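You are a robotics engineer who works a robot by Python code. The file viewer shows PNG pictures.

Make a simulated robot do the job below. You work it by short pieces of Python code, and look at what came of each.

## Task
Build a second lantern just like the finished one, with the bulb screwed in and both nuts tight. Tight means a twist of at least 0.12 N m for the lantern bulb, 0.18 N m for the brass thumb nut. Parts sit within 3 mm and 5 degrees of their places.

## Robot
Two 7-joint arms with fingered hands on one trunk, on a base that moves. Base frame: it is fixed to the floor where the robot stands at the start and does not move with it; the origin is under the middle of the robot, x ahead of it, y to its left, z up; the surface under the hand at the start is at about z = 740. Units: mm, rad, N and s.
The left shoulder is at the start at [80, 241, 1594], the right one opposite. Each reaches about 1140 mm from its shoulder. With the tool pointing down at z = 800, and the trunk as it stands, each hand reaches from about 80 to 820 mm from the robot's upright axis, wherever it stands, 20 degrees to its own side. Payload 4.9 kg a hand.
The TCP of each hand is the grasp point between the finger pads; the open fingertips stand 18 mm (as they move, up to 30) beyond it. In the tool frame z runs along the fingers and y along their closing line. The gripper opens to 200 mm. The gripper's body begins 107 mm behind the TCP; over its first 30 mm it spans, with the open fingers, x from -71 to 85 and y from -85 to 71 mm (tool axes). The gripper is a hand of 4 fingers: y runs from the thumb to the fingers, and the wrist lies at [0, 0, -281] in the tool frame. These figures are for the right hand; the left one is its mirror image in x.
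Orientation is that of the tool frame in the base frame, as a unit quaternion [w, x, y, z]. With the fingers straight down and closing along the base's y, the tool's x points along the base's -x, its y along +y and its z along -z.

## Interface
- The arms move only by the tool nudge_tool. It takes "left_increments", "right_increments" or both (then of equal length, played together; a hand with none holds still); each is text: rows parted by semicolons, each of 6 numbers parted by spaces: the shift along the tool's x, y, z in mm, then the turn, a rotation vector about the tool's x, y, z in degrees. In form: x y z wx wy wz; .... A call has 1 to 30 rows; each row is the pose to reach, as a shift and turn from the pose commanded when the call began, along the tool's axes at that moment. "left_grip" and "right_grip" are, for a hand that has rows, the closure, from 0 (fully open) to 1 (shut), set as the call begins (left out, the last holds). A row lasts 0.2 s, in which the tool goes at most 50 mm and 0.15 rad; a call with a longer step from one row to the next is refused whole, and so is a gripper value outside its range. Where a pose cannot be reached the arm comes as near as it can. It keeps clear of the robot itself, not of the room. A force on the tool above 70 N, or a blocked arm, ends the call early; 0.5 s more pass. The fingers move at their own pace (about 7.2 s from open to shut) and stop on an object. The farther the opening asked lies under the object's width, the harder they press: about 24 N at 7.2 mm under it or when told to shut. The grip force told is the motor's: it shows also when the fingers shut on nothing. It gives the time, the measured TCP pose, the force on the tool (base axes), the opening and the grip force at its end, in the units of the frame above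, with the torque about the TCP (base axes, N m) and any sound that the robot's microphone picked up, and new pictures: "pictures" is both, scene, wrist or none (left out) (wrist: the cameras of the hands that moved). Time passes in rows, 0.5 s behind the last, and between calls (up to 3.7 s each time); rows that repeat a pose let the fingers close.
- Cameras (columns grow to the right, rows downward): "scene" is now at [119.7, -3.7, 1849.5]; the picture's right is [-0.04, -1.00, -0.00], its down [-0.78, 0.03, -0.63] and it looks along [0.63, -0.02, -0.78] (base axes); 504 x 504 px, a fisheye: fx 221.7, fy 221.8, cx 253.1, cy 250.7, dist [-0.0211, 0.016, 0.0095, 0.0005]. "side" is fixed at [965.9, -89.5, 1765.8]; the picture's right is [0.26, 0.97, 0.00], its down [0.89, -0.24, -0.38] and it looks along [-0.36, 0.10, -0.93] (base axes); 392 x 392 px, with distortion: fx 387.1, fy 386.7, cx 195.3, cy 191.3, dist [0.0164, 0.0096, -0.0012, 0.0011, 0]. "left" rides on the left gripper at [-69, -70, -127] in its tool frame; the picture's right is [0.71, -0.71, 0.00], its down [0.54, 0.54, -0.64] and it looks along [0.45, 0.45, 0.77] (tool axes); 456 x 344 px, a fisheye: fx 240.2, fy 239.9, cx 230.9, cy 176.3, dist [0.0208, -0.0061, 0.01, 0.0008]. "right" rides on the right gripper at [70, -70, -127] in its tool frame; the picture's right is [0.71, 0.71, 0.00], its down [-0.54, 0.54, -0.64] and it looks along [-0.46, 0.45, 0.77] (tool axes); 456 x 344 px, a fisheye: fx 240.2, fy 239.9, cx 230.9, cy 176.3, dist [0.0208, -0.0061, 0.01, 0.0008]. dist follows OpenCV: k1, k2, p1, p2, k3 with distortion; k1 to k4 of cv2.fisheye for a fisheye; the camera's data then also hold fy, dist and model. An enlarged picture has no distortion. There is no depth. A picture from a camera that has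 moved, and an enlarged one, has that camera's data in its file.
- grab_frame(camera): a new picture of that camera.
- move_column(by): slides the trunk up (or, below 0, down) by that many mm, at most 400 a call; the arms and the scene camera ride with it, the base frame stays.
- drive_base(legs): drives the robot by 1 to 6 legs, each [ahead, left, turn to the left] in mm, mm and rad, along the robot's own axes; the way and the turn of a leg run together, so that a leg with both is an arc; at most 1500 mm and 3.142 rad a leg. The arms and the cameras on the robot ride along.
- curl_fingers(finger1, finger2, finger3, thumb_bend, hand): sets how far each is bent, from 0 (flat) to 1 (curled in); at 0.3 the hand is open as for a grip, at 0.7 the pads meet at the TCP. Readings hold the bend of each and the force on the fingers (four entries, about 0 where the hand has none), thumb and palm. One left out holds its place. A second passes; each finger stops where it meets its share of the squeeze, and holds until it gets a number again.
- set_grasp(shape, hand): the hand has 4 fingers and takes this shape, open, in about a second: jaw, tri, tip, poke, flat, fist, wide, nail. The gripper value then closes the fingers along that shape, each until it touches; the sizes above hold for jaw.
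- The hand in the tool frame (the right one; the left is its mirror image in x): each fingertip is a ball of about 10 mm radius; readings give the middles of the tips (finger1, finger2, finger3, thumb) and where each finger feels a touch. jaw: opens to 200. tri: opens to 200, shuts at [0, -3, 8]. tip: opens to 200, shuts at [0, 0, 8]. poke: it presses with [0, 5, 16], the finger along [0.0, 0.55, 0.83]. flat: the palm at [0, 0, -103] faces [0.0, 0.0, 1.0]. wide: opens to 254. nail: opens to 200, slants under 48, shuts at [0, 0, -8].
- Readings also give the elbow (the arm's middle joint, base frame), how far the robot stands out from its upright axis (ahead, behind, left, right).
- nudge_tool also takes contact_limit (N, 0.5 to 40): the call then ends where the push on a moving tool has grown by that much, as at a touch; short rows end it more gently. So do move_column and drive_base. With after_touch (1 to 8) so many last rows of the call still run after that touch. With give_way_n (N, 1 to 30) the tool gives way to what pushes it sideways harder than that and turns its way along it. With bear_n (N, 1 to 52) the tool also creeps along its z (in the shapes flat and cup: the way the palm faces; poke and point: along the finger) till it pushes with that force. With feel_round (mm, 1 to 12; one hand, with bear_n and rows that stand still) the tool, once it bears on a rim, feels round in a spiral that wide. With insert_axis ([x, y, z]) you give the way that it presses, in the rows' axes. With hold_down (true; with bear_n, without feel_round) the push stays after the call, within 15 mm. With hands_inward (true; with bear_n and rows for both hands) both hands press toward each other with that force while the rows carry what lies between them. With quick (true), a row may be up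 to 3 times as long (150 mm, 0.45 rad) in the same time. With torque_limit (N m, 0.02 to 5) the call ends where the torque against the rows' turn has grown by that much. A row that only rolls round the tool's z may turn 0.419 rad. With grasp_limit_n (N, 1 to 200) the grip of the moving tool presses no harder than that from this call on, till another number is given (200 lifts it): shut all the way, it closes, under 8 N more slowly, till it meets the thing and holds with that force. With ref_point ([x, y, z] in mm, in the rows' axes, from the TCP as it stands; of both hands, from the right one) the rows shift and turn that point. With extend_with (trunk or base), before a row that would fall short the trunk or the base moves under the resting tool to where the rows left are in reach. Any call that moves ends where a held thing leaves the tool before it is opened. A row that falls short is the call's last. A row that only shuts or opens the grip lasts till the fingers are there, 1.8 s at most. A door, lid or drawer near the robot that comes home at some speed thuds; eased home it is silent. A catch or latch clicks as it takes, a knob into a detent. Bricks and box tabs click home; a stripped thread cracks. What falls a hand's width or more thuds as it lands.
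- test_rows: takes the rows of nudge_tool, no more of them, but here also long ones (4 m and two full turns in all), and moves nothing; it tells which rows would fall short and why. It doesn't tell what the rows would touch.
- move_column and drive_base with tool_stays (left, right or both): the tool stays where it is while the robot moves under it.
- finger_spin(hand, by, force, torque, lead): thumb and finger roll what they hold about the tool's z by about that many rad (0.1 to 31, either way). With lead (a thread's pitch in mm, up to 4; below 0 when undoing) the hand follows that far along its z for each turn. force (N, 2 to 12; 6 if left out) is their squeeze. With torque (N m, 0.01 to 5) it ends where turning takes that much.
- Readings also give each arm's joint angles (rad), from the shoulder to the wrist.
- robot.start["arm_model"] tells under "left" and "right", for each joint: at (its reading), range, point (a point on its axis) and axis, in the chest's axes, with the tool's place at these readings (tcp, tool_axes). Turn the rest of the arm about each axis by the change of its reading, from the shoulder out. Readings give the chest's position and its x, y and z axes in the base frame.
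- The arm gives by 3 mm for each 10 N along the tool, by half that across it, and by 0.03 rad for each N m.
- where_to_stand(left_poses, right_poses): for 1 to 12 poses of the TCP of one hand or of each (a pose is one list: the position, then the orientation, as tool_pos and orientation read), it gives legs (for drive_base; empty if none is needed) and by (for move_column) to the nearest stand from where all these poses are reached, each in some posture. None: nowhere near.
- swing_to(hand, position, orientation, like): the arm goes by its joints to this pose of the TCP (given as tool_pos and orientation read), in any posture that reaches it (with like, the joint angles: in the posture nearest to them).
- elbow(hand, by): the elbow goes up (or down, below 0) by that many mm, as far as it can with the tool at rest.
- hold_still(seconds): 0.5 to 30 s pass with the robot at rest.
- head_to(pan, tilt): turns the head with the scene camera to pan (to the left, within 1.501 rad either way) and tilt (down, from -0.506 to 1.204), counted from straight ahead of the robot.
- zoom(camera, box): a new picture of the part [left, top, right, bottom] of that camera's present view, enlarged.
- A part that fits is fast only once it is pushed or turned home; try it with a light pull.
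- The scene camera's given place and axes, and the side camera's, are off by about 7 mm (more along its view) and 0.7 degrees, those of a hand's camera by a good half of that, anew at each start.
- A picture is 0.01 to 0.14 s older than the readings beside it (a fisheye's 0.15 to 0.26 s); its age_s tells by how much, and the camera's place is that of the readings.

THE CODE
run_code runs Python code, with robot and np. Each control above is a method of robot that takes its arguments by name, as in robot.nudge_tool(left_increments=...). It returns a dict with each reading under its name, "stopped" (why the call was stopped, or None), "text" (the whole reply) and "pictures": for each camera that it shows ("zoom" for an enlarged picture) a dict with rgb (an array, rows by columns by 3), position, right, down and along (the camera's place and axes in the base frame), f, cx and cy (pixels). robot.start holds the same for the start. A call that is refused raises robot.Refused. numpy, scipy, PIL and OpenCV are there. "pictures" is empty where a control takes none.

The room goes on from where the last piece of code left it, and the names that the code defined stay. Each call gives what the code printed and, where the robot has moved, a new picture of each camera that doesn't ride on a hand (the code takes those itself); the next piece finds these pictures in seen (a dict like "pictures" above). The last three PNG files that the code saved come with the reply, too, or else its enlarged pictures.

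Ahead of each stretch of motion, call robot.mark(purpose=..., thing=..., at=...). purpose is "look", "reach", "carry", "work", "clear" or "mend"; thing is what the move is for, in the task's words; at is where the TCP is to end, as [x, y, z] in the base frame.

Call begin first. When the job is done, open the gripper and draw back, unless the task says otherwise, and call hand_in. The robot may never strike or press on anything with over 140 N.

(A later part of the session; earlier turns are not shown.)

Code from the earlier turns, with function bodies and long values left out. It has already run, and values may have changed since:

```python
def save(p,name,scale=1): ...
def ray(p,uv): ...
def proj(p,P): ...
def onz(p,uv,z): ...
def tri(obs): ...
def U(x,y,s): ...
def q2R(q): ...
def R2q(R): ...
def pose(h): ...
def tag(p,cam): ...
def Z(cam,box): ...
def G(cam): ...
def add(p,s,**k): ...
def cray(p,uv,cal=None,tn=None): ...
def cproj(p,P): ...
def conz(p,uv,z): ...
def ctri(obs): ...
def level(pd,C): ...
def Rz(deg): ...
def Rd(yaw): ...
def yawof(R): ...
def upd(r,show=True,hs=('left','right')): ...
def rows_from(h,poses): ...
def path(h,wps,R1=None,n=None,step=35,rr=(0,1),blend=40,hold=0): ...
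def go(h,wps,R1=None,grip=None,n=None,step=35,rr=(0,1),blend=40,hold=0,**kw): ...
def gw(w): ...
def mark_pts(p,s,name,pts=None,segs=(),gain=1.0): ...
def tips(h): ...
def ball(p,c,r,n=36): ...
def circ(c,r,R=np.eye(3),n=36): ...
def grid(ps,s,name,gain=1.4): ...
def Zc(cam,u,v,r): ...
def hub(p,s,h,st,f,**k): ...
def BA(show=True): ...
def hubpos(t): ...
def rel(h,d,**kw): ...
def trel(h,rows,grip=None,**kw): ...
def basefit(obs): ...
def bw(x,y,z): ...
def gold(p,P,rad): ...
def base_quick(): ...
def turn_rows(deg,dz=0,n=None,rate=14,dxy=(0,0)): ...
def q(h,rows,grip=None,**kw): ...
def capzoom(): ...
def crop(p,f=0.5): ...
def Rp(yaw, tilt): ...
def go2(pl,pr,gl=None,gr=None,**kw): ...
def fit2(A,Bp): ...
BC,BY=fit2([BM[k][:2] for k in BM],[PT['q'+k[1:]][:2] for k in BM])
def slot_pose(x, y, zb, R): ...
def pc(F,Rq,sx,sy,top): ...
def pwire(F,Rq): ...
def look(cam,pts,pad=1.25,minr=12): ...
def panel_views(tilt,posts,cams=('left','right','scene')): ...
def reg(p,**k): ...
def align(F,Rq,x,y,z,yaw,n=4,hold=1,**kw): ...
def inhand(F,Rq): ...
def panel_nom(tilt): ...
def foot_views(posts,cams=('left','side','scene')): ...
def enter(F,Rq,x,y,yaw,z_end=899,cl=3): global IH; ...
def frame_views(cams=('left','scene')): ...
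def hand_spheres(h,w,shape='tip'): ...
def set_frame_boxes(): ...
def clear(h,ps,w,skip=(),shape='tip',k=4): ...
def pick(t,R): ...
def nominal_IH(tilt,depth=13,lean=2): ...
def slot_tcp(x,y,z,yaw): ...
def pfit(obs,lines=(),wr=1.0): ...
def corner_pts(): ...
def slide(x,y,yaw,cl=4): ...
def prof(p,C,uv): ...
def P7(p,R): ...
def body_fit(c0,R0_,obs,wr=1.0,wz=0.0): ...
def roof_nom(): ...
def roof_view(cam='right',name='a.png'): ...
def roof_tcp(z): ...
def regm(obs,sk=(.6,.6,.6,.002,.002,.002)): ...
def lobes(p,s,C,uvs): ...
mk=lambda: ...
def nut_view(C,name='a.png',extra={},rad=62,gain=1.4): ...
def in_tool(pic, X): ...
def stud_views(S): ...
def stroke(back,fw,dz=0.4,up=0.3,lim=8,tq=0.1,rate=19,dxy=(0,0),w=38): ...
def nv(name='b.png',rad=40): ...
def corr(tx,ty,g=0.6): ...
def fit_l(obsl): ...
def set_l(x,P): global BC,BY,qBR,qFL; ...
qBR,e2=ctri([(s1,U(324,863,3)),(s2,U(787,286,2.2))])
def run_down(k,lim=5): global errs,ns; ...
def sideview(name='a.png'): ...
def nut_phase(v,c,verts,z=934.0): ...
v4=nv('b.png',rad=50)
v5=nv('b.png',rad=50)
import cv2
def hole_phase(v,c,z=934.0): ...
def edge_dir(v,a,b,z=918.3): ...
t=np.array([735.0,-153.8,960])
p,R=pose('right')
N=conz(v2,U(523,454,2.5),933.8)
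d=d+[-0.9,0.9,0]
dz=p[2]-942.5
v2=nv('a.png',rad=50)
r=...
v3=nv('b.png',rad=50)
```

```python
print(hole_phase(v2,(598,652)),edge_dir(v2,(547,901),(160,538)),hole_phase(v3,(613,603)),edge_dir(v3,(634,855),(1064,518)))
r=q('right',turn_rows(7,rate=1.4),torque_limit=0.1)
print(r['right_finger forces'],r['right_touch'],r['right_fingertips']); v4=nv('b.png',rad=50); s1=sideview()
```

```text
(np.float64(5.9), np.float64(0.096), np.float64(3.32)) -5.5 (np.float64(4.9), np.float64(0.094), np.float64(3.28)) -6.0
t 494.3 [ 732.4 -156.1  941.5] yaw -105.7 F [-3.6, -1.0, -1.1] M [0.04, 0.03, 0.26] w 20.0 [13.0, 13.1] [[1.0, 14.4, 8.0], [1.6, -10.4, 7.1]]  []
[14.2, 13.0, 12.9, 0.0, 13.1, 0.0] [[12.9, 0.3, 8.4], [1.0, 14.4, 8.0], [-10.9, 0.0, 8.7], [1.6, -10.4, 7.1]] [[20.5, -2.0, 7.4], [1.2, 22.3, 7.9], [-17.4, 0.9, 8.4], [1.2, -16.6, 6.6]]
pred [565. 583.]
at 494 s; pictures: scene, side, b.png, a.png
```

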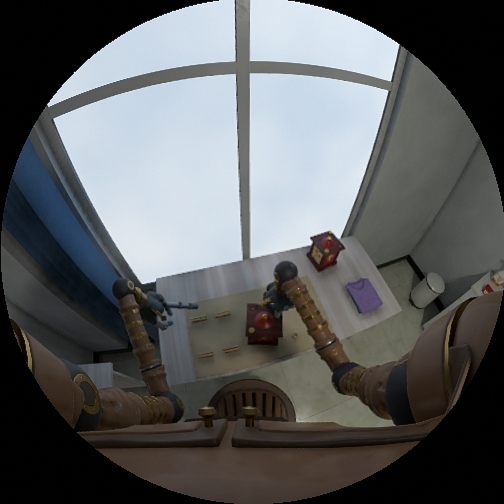

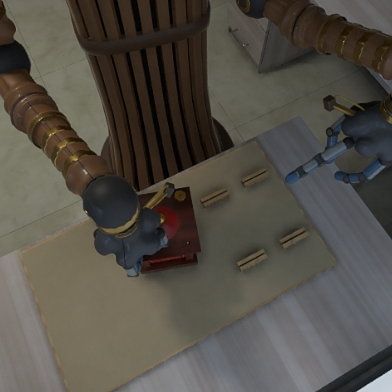

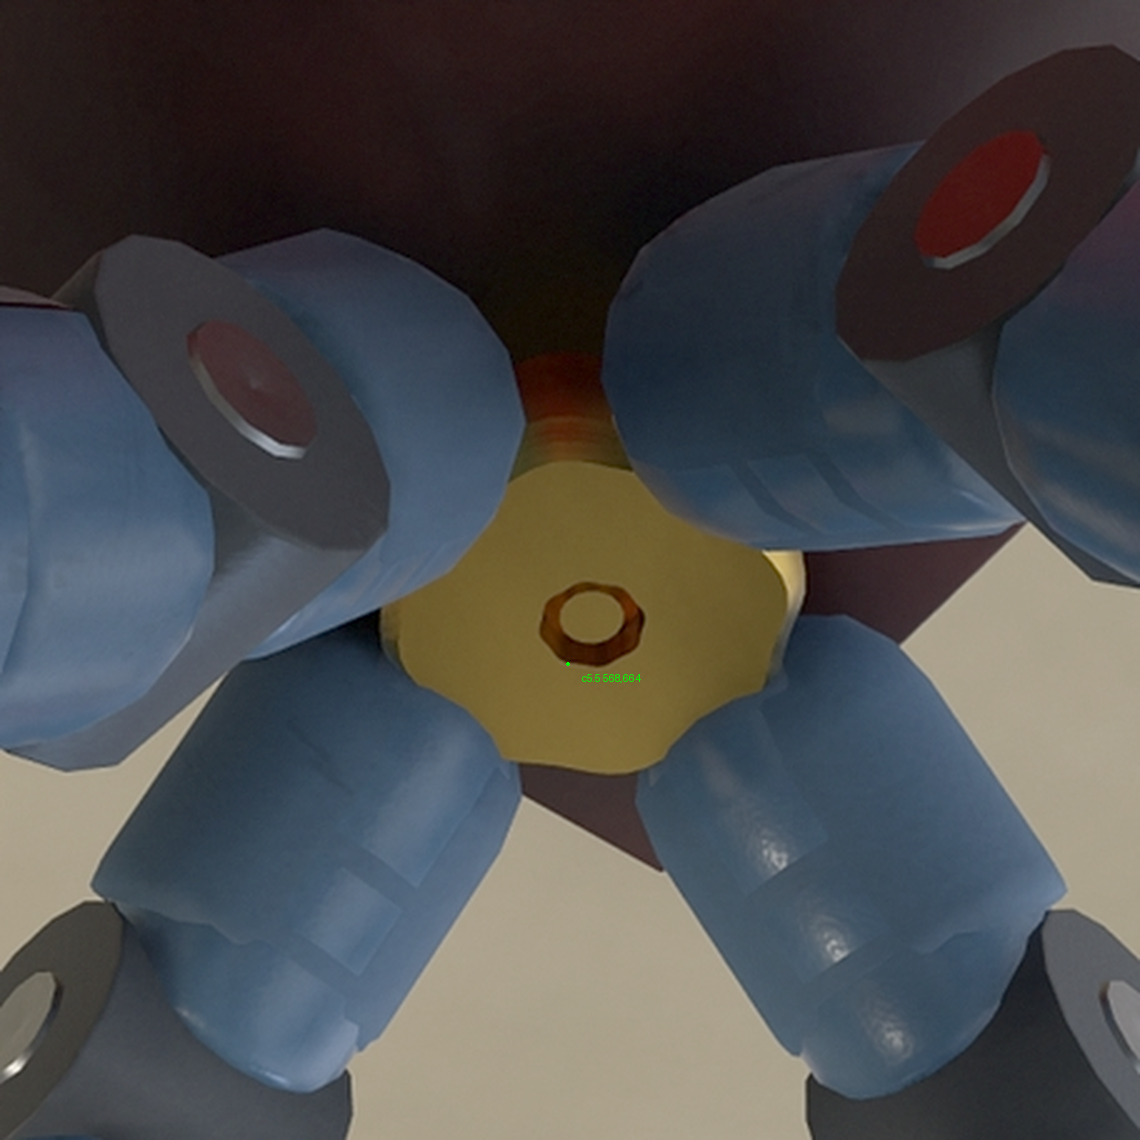

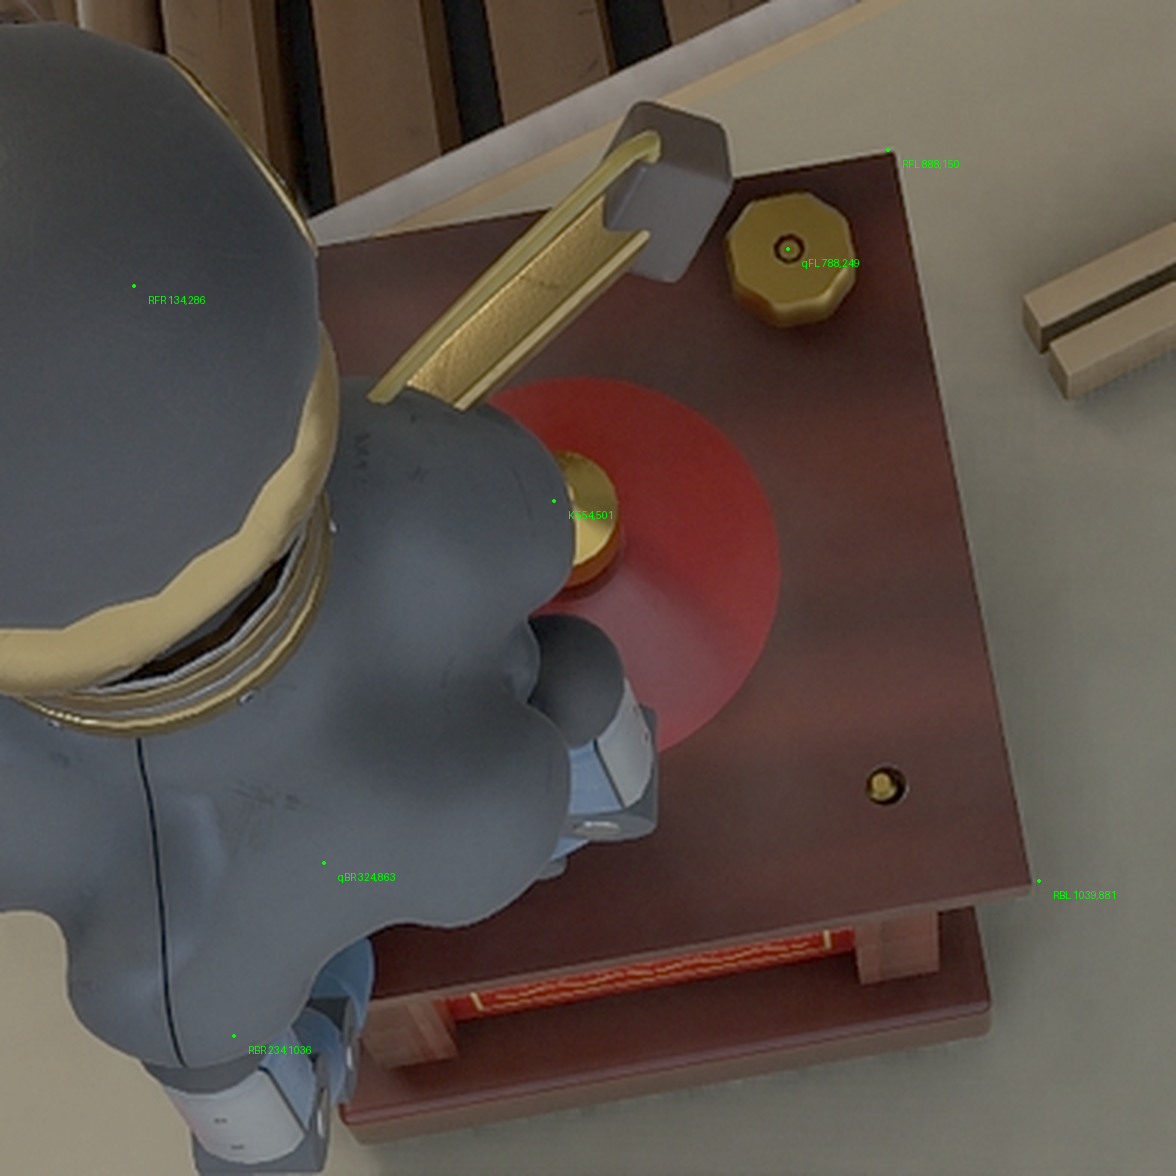

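```python
print(hole_phase(v4,(592,623)),edge_dir(v4,(903,643),(1026,523)))
r=q('right',turn_rows(3.5,rate=1.2,dxy=(-0.2,-0.4)),torque_limit=0.08)
print(r['right_finger forces'],r['right_touch'],r['right_fingertips']); v5=nv('b.png',rad=50); print([k for k in r.keys()])
```

```text
(np.float64(41.4), np.float64(0.093), np.float64(3.28)) -6.3
t 495.3 [ 731.9 -155.4  941.6] yaw -108.8 F [-1.3, 0.7, -0.1] M [0.01, 0.04, 0.31] w 19.5 [13.1, 13.1] [[-1.2, 15.0, 8.6], [1.0, -9.8, 7.0]]  []
[14.5, 13.1, 13.2, 0.0, 13.1, 0.0] [[13.0, 0.0, 7.4], [-1.2, 15.0, 8.6], [-11.4, 0.3, 7.9], [1.0, -9.8, 7.0]] [[20.7, -0.6, 7.8], [1.2, 22.3, 7.9], [-17.4, 0.9, 8.4], [1.2, -16.6, 6.6]]
pred [570. 583.]
['stopped', 'text', 'time_s', 'left_tool_pos', 'left_orientation', 'left_force', 'left_moment', 'left_width', 'left_finger_force', 'left_shape', 'left_bend', 'left_finger forces', 'left_fingertips', 'left_joint angles', 'left_elbow', 'right_tool_pos', 'right_orientation', 'right_force', 'right_moment', 'right_width', 'right_finger_force', 'right_shape', 'right_bend', 'right_finger forces', 'right_fingertips', 'right_touch', 'right_joint angles', 'right_elbow', "right joints allow a turn about the tool's z of", 'trunk travel left (down, up)', 'robot x, y, heading', 'stands out', 'chest position', 'chest axes', 'head pan, tilt', 'pictures']
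at 495 s; pictures: scene, side, b.png
```

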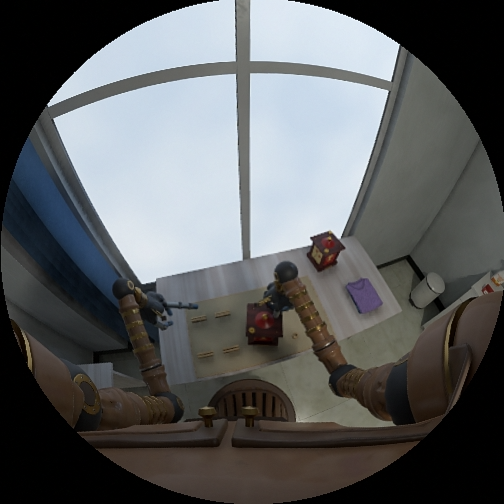

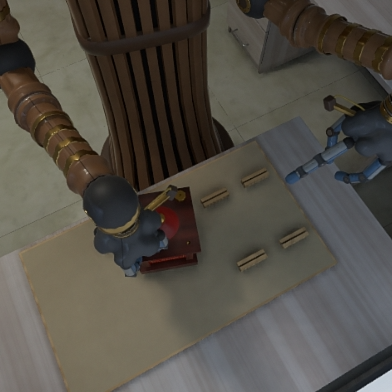

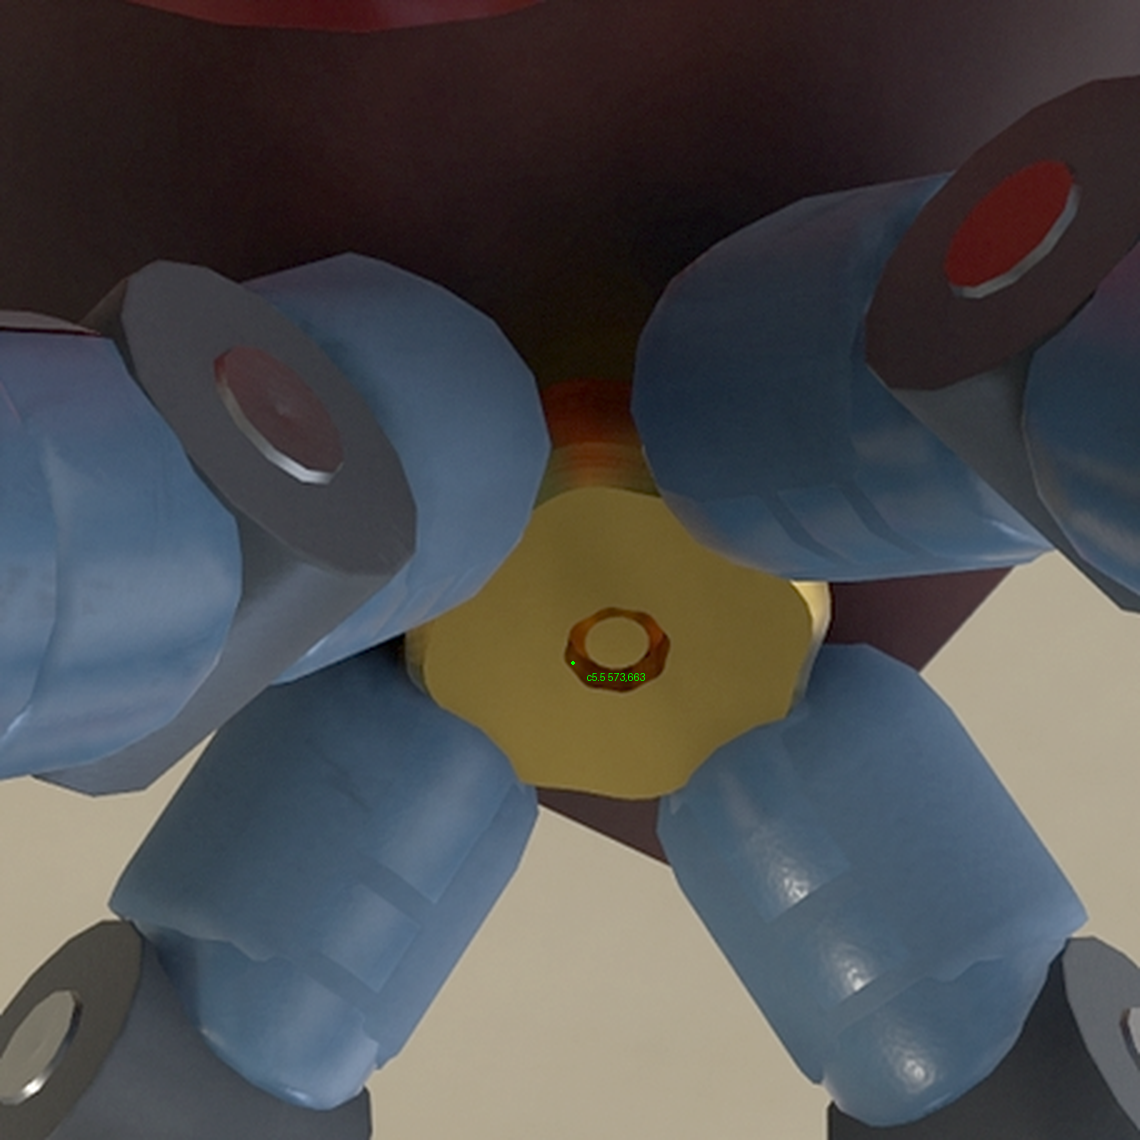

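```python
robot.mark(purpose='clear',thing='brass thumb nut',at=[640,-380,1080])
r=q('right',[[0,0,0],[0.5,1,-2],[1,2,-8]],grip=gw(42))
p,R=pose('right')
r=go('right',[p+[3,-3,110],[640,-380,1080]],grip=0.35,n=18,blend=50)
BCx=np.array([*BC,900.]); FC=np.array([1112,-505,850.])
def box(C,r,z0,z1): return [np.array([C[0]+a*r,C[1]+b*r,z]) for a in(-1,1) for b in (-1,1) for z in (z0,z1)]
a=look('scene',box(BC,85,747,965),pad=1.1); mark_pts(a,2.2,'a.png',{},gain=1.5)
b=look('scene',box(FC,95,747,965),pad=1.0); mark_pts(b,2.2,'b.png',{},gain=1.5)
c=look('side',box(BC,85,747,965),pad=1.1); mark_pts(c,3,'c.png',{},gain=1.5)
```

```text
t 497.1 [ 734.2 -155.   950. ] yaw -109.2 F [-0.7, 0.0, -0.3] M [0.04, -0.05, 0.01] w 42.2 [0.0, 0.0] [None, None]  []
t 501.7 stopped: None
right [ 638.4 -379.  1081.3] yaw -109.38 z [    2.8    -0.5 -1000. ] F [0.8, 0.4, 0.0] M [-0.02, 0.02, -0.01] w 129.4 gf 0.0 [0.0, 0.0, 0.0, 0.0, 0.0, 0.0]
  right joints allow a turn about the tool's z of : [2.269, -4.712]
at 502 s; pictures: scene, side, a.png, b.png, c.png
```

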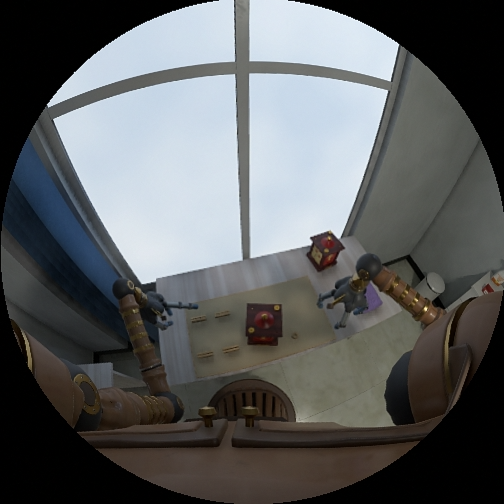

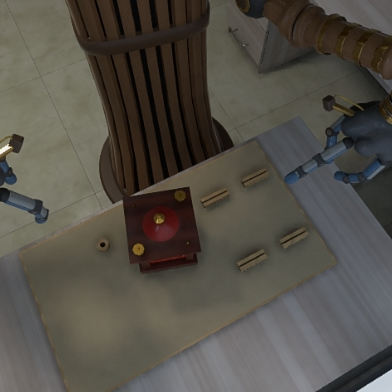

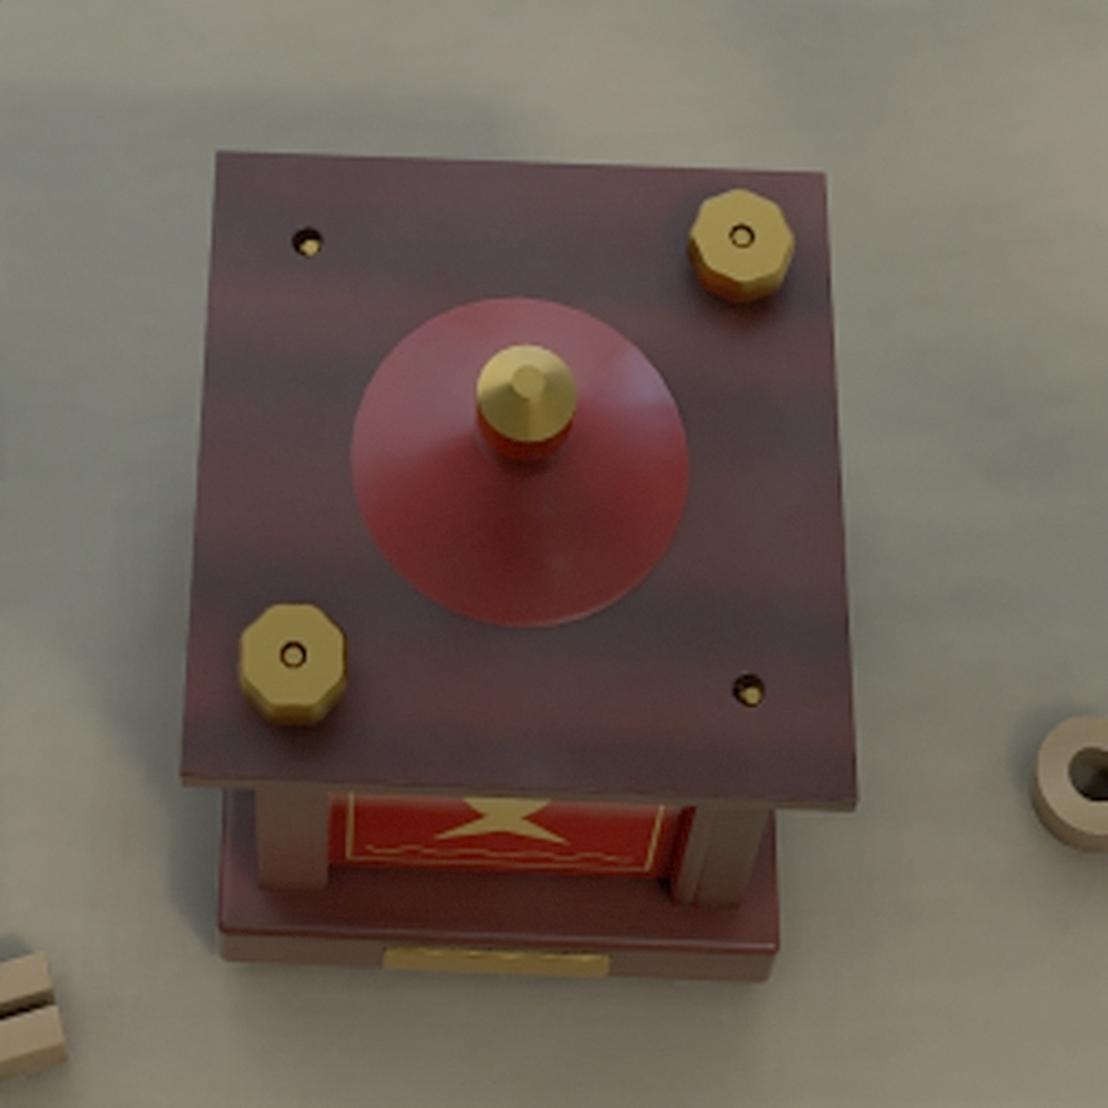

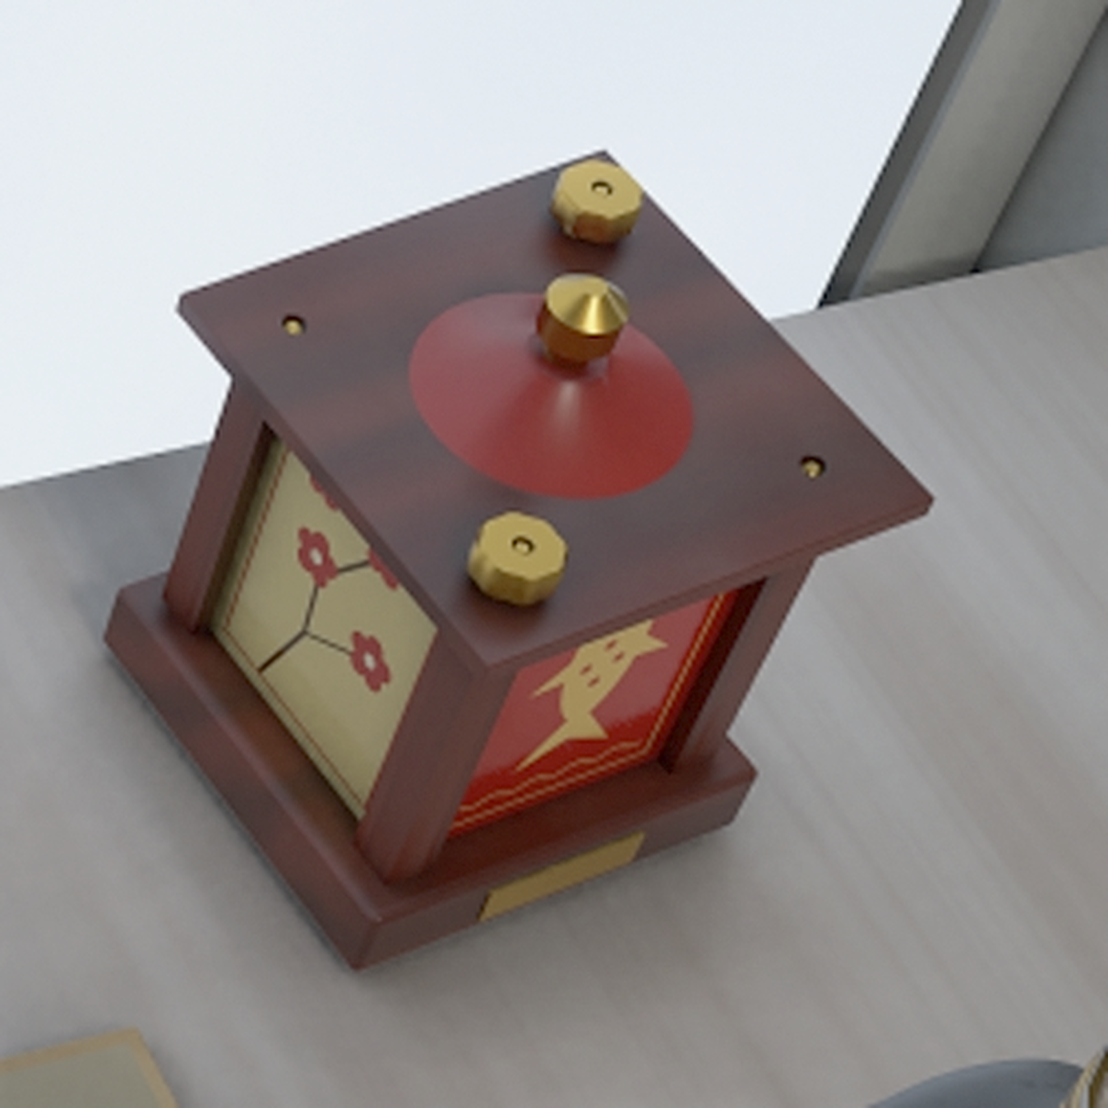

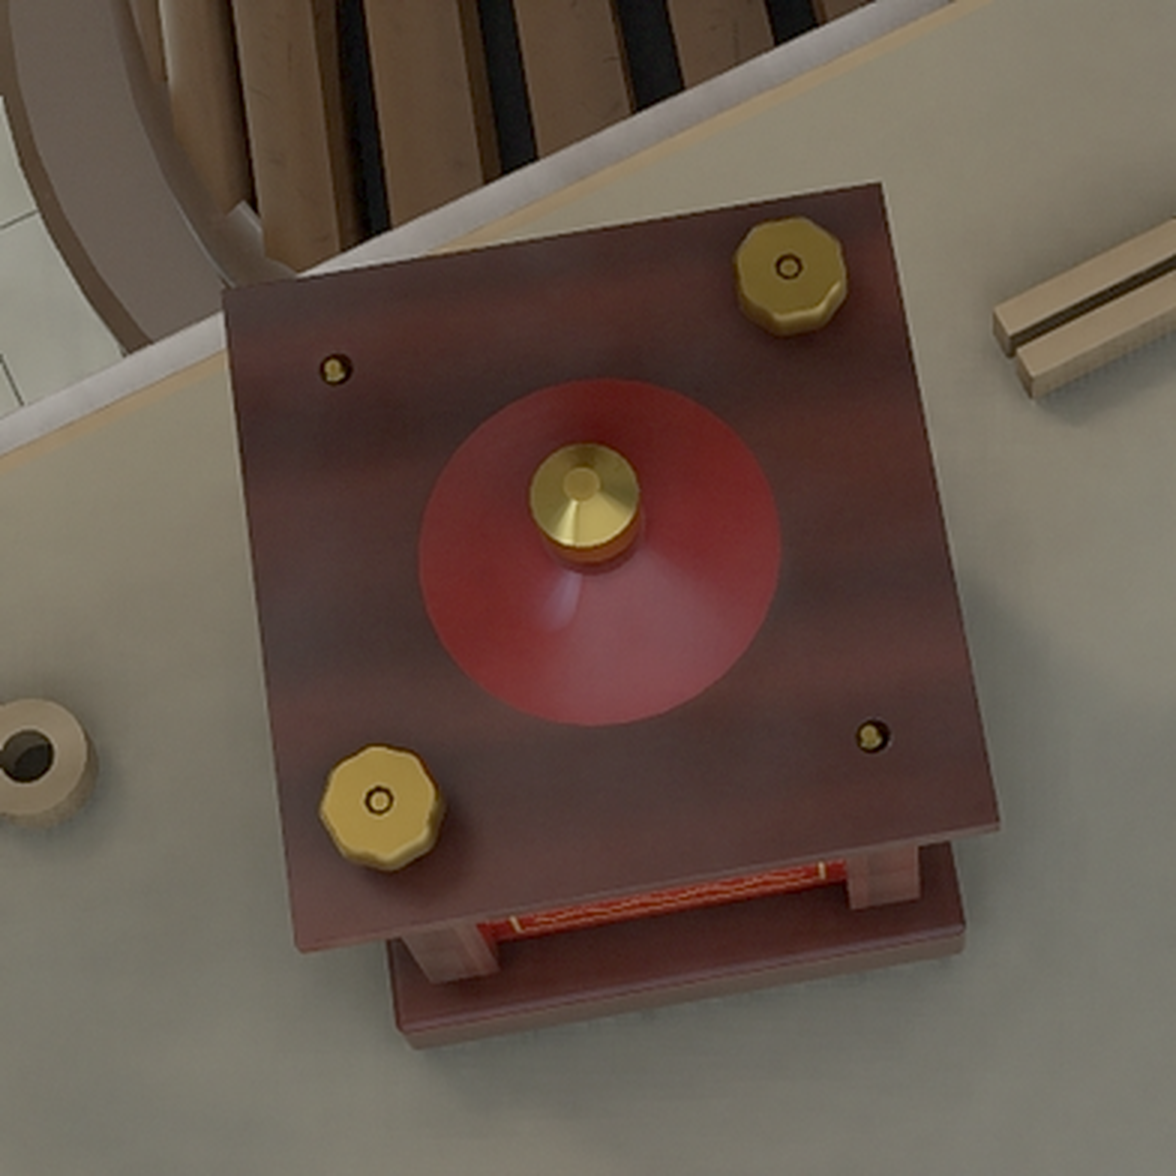

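Request:
hand_in()

```text
Handed in.
```

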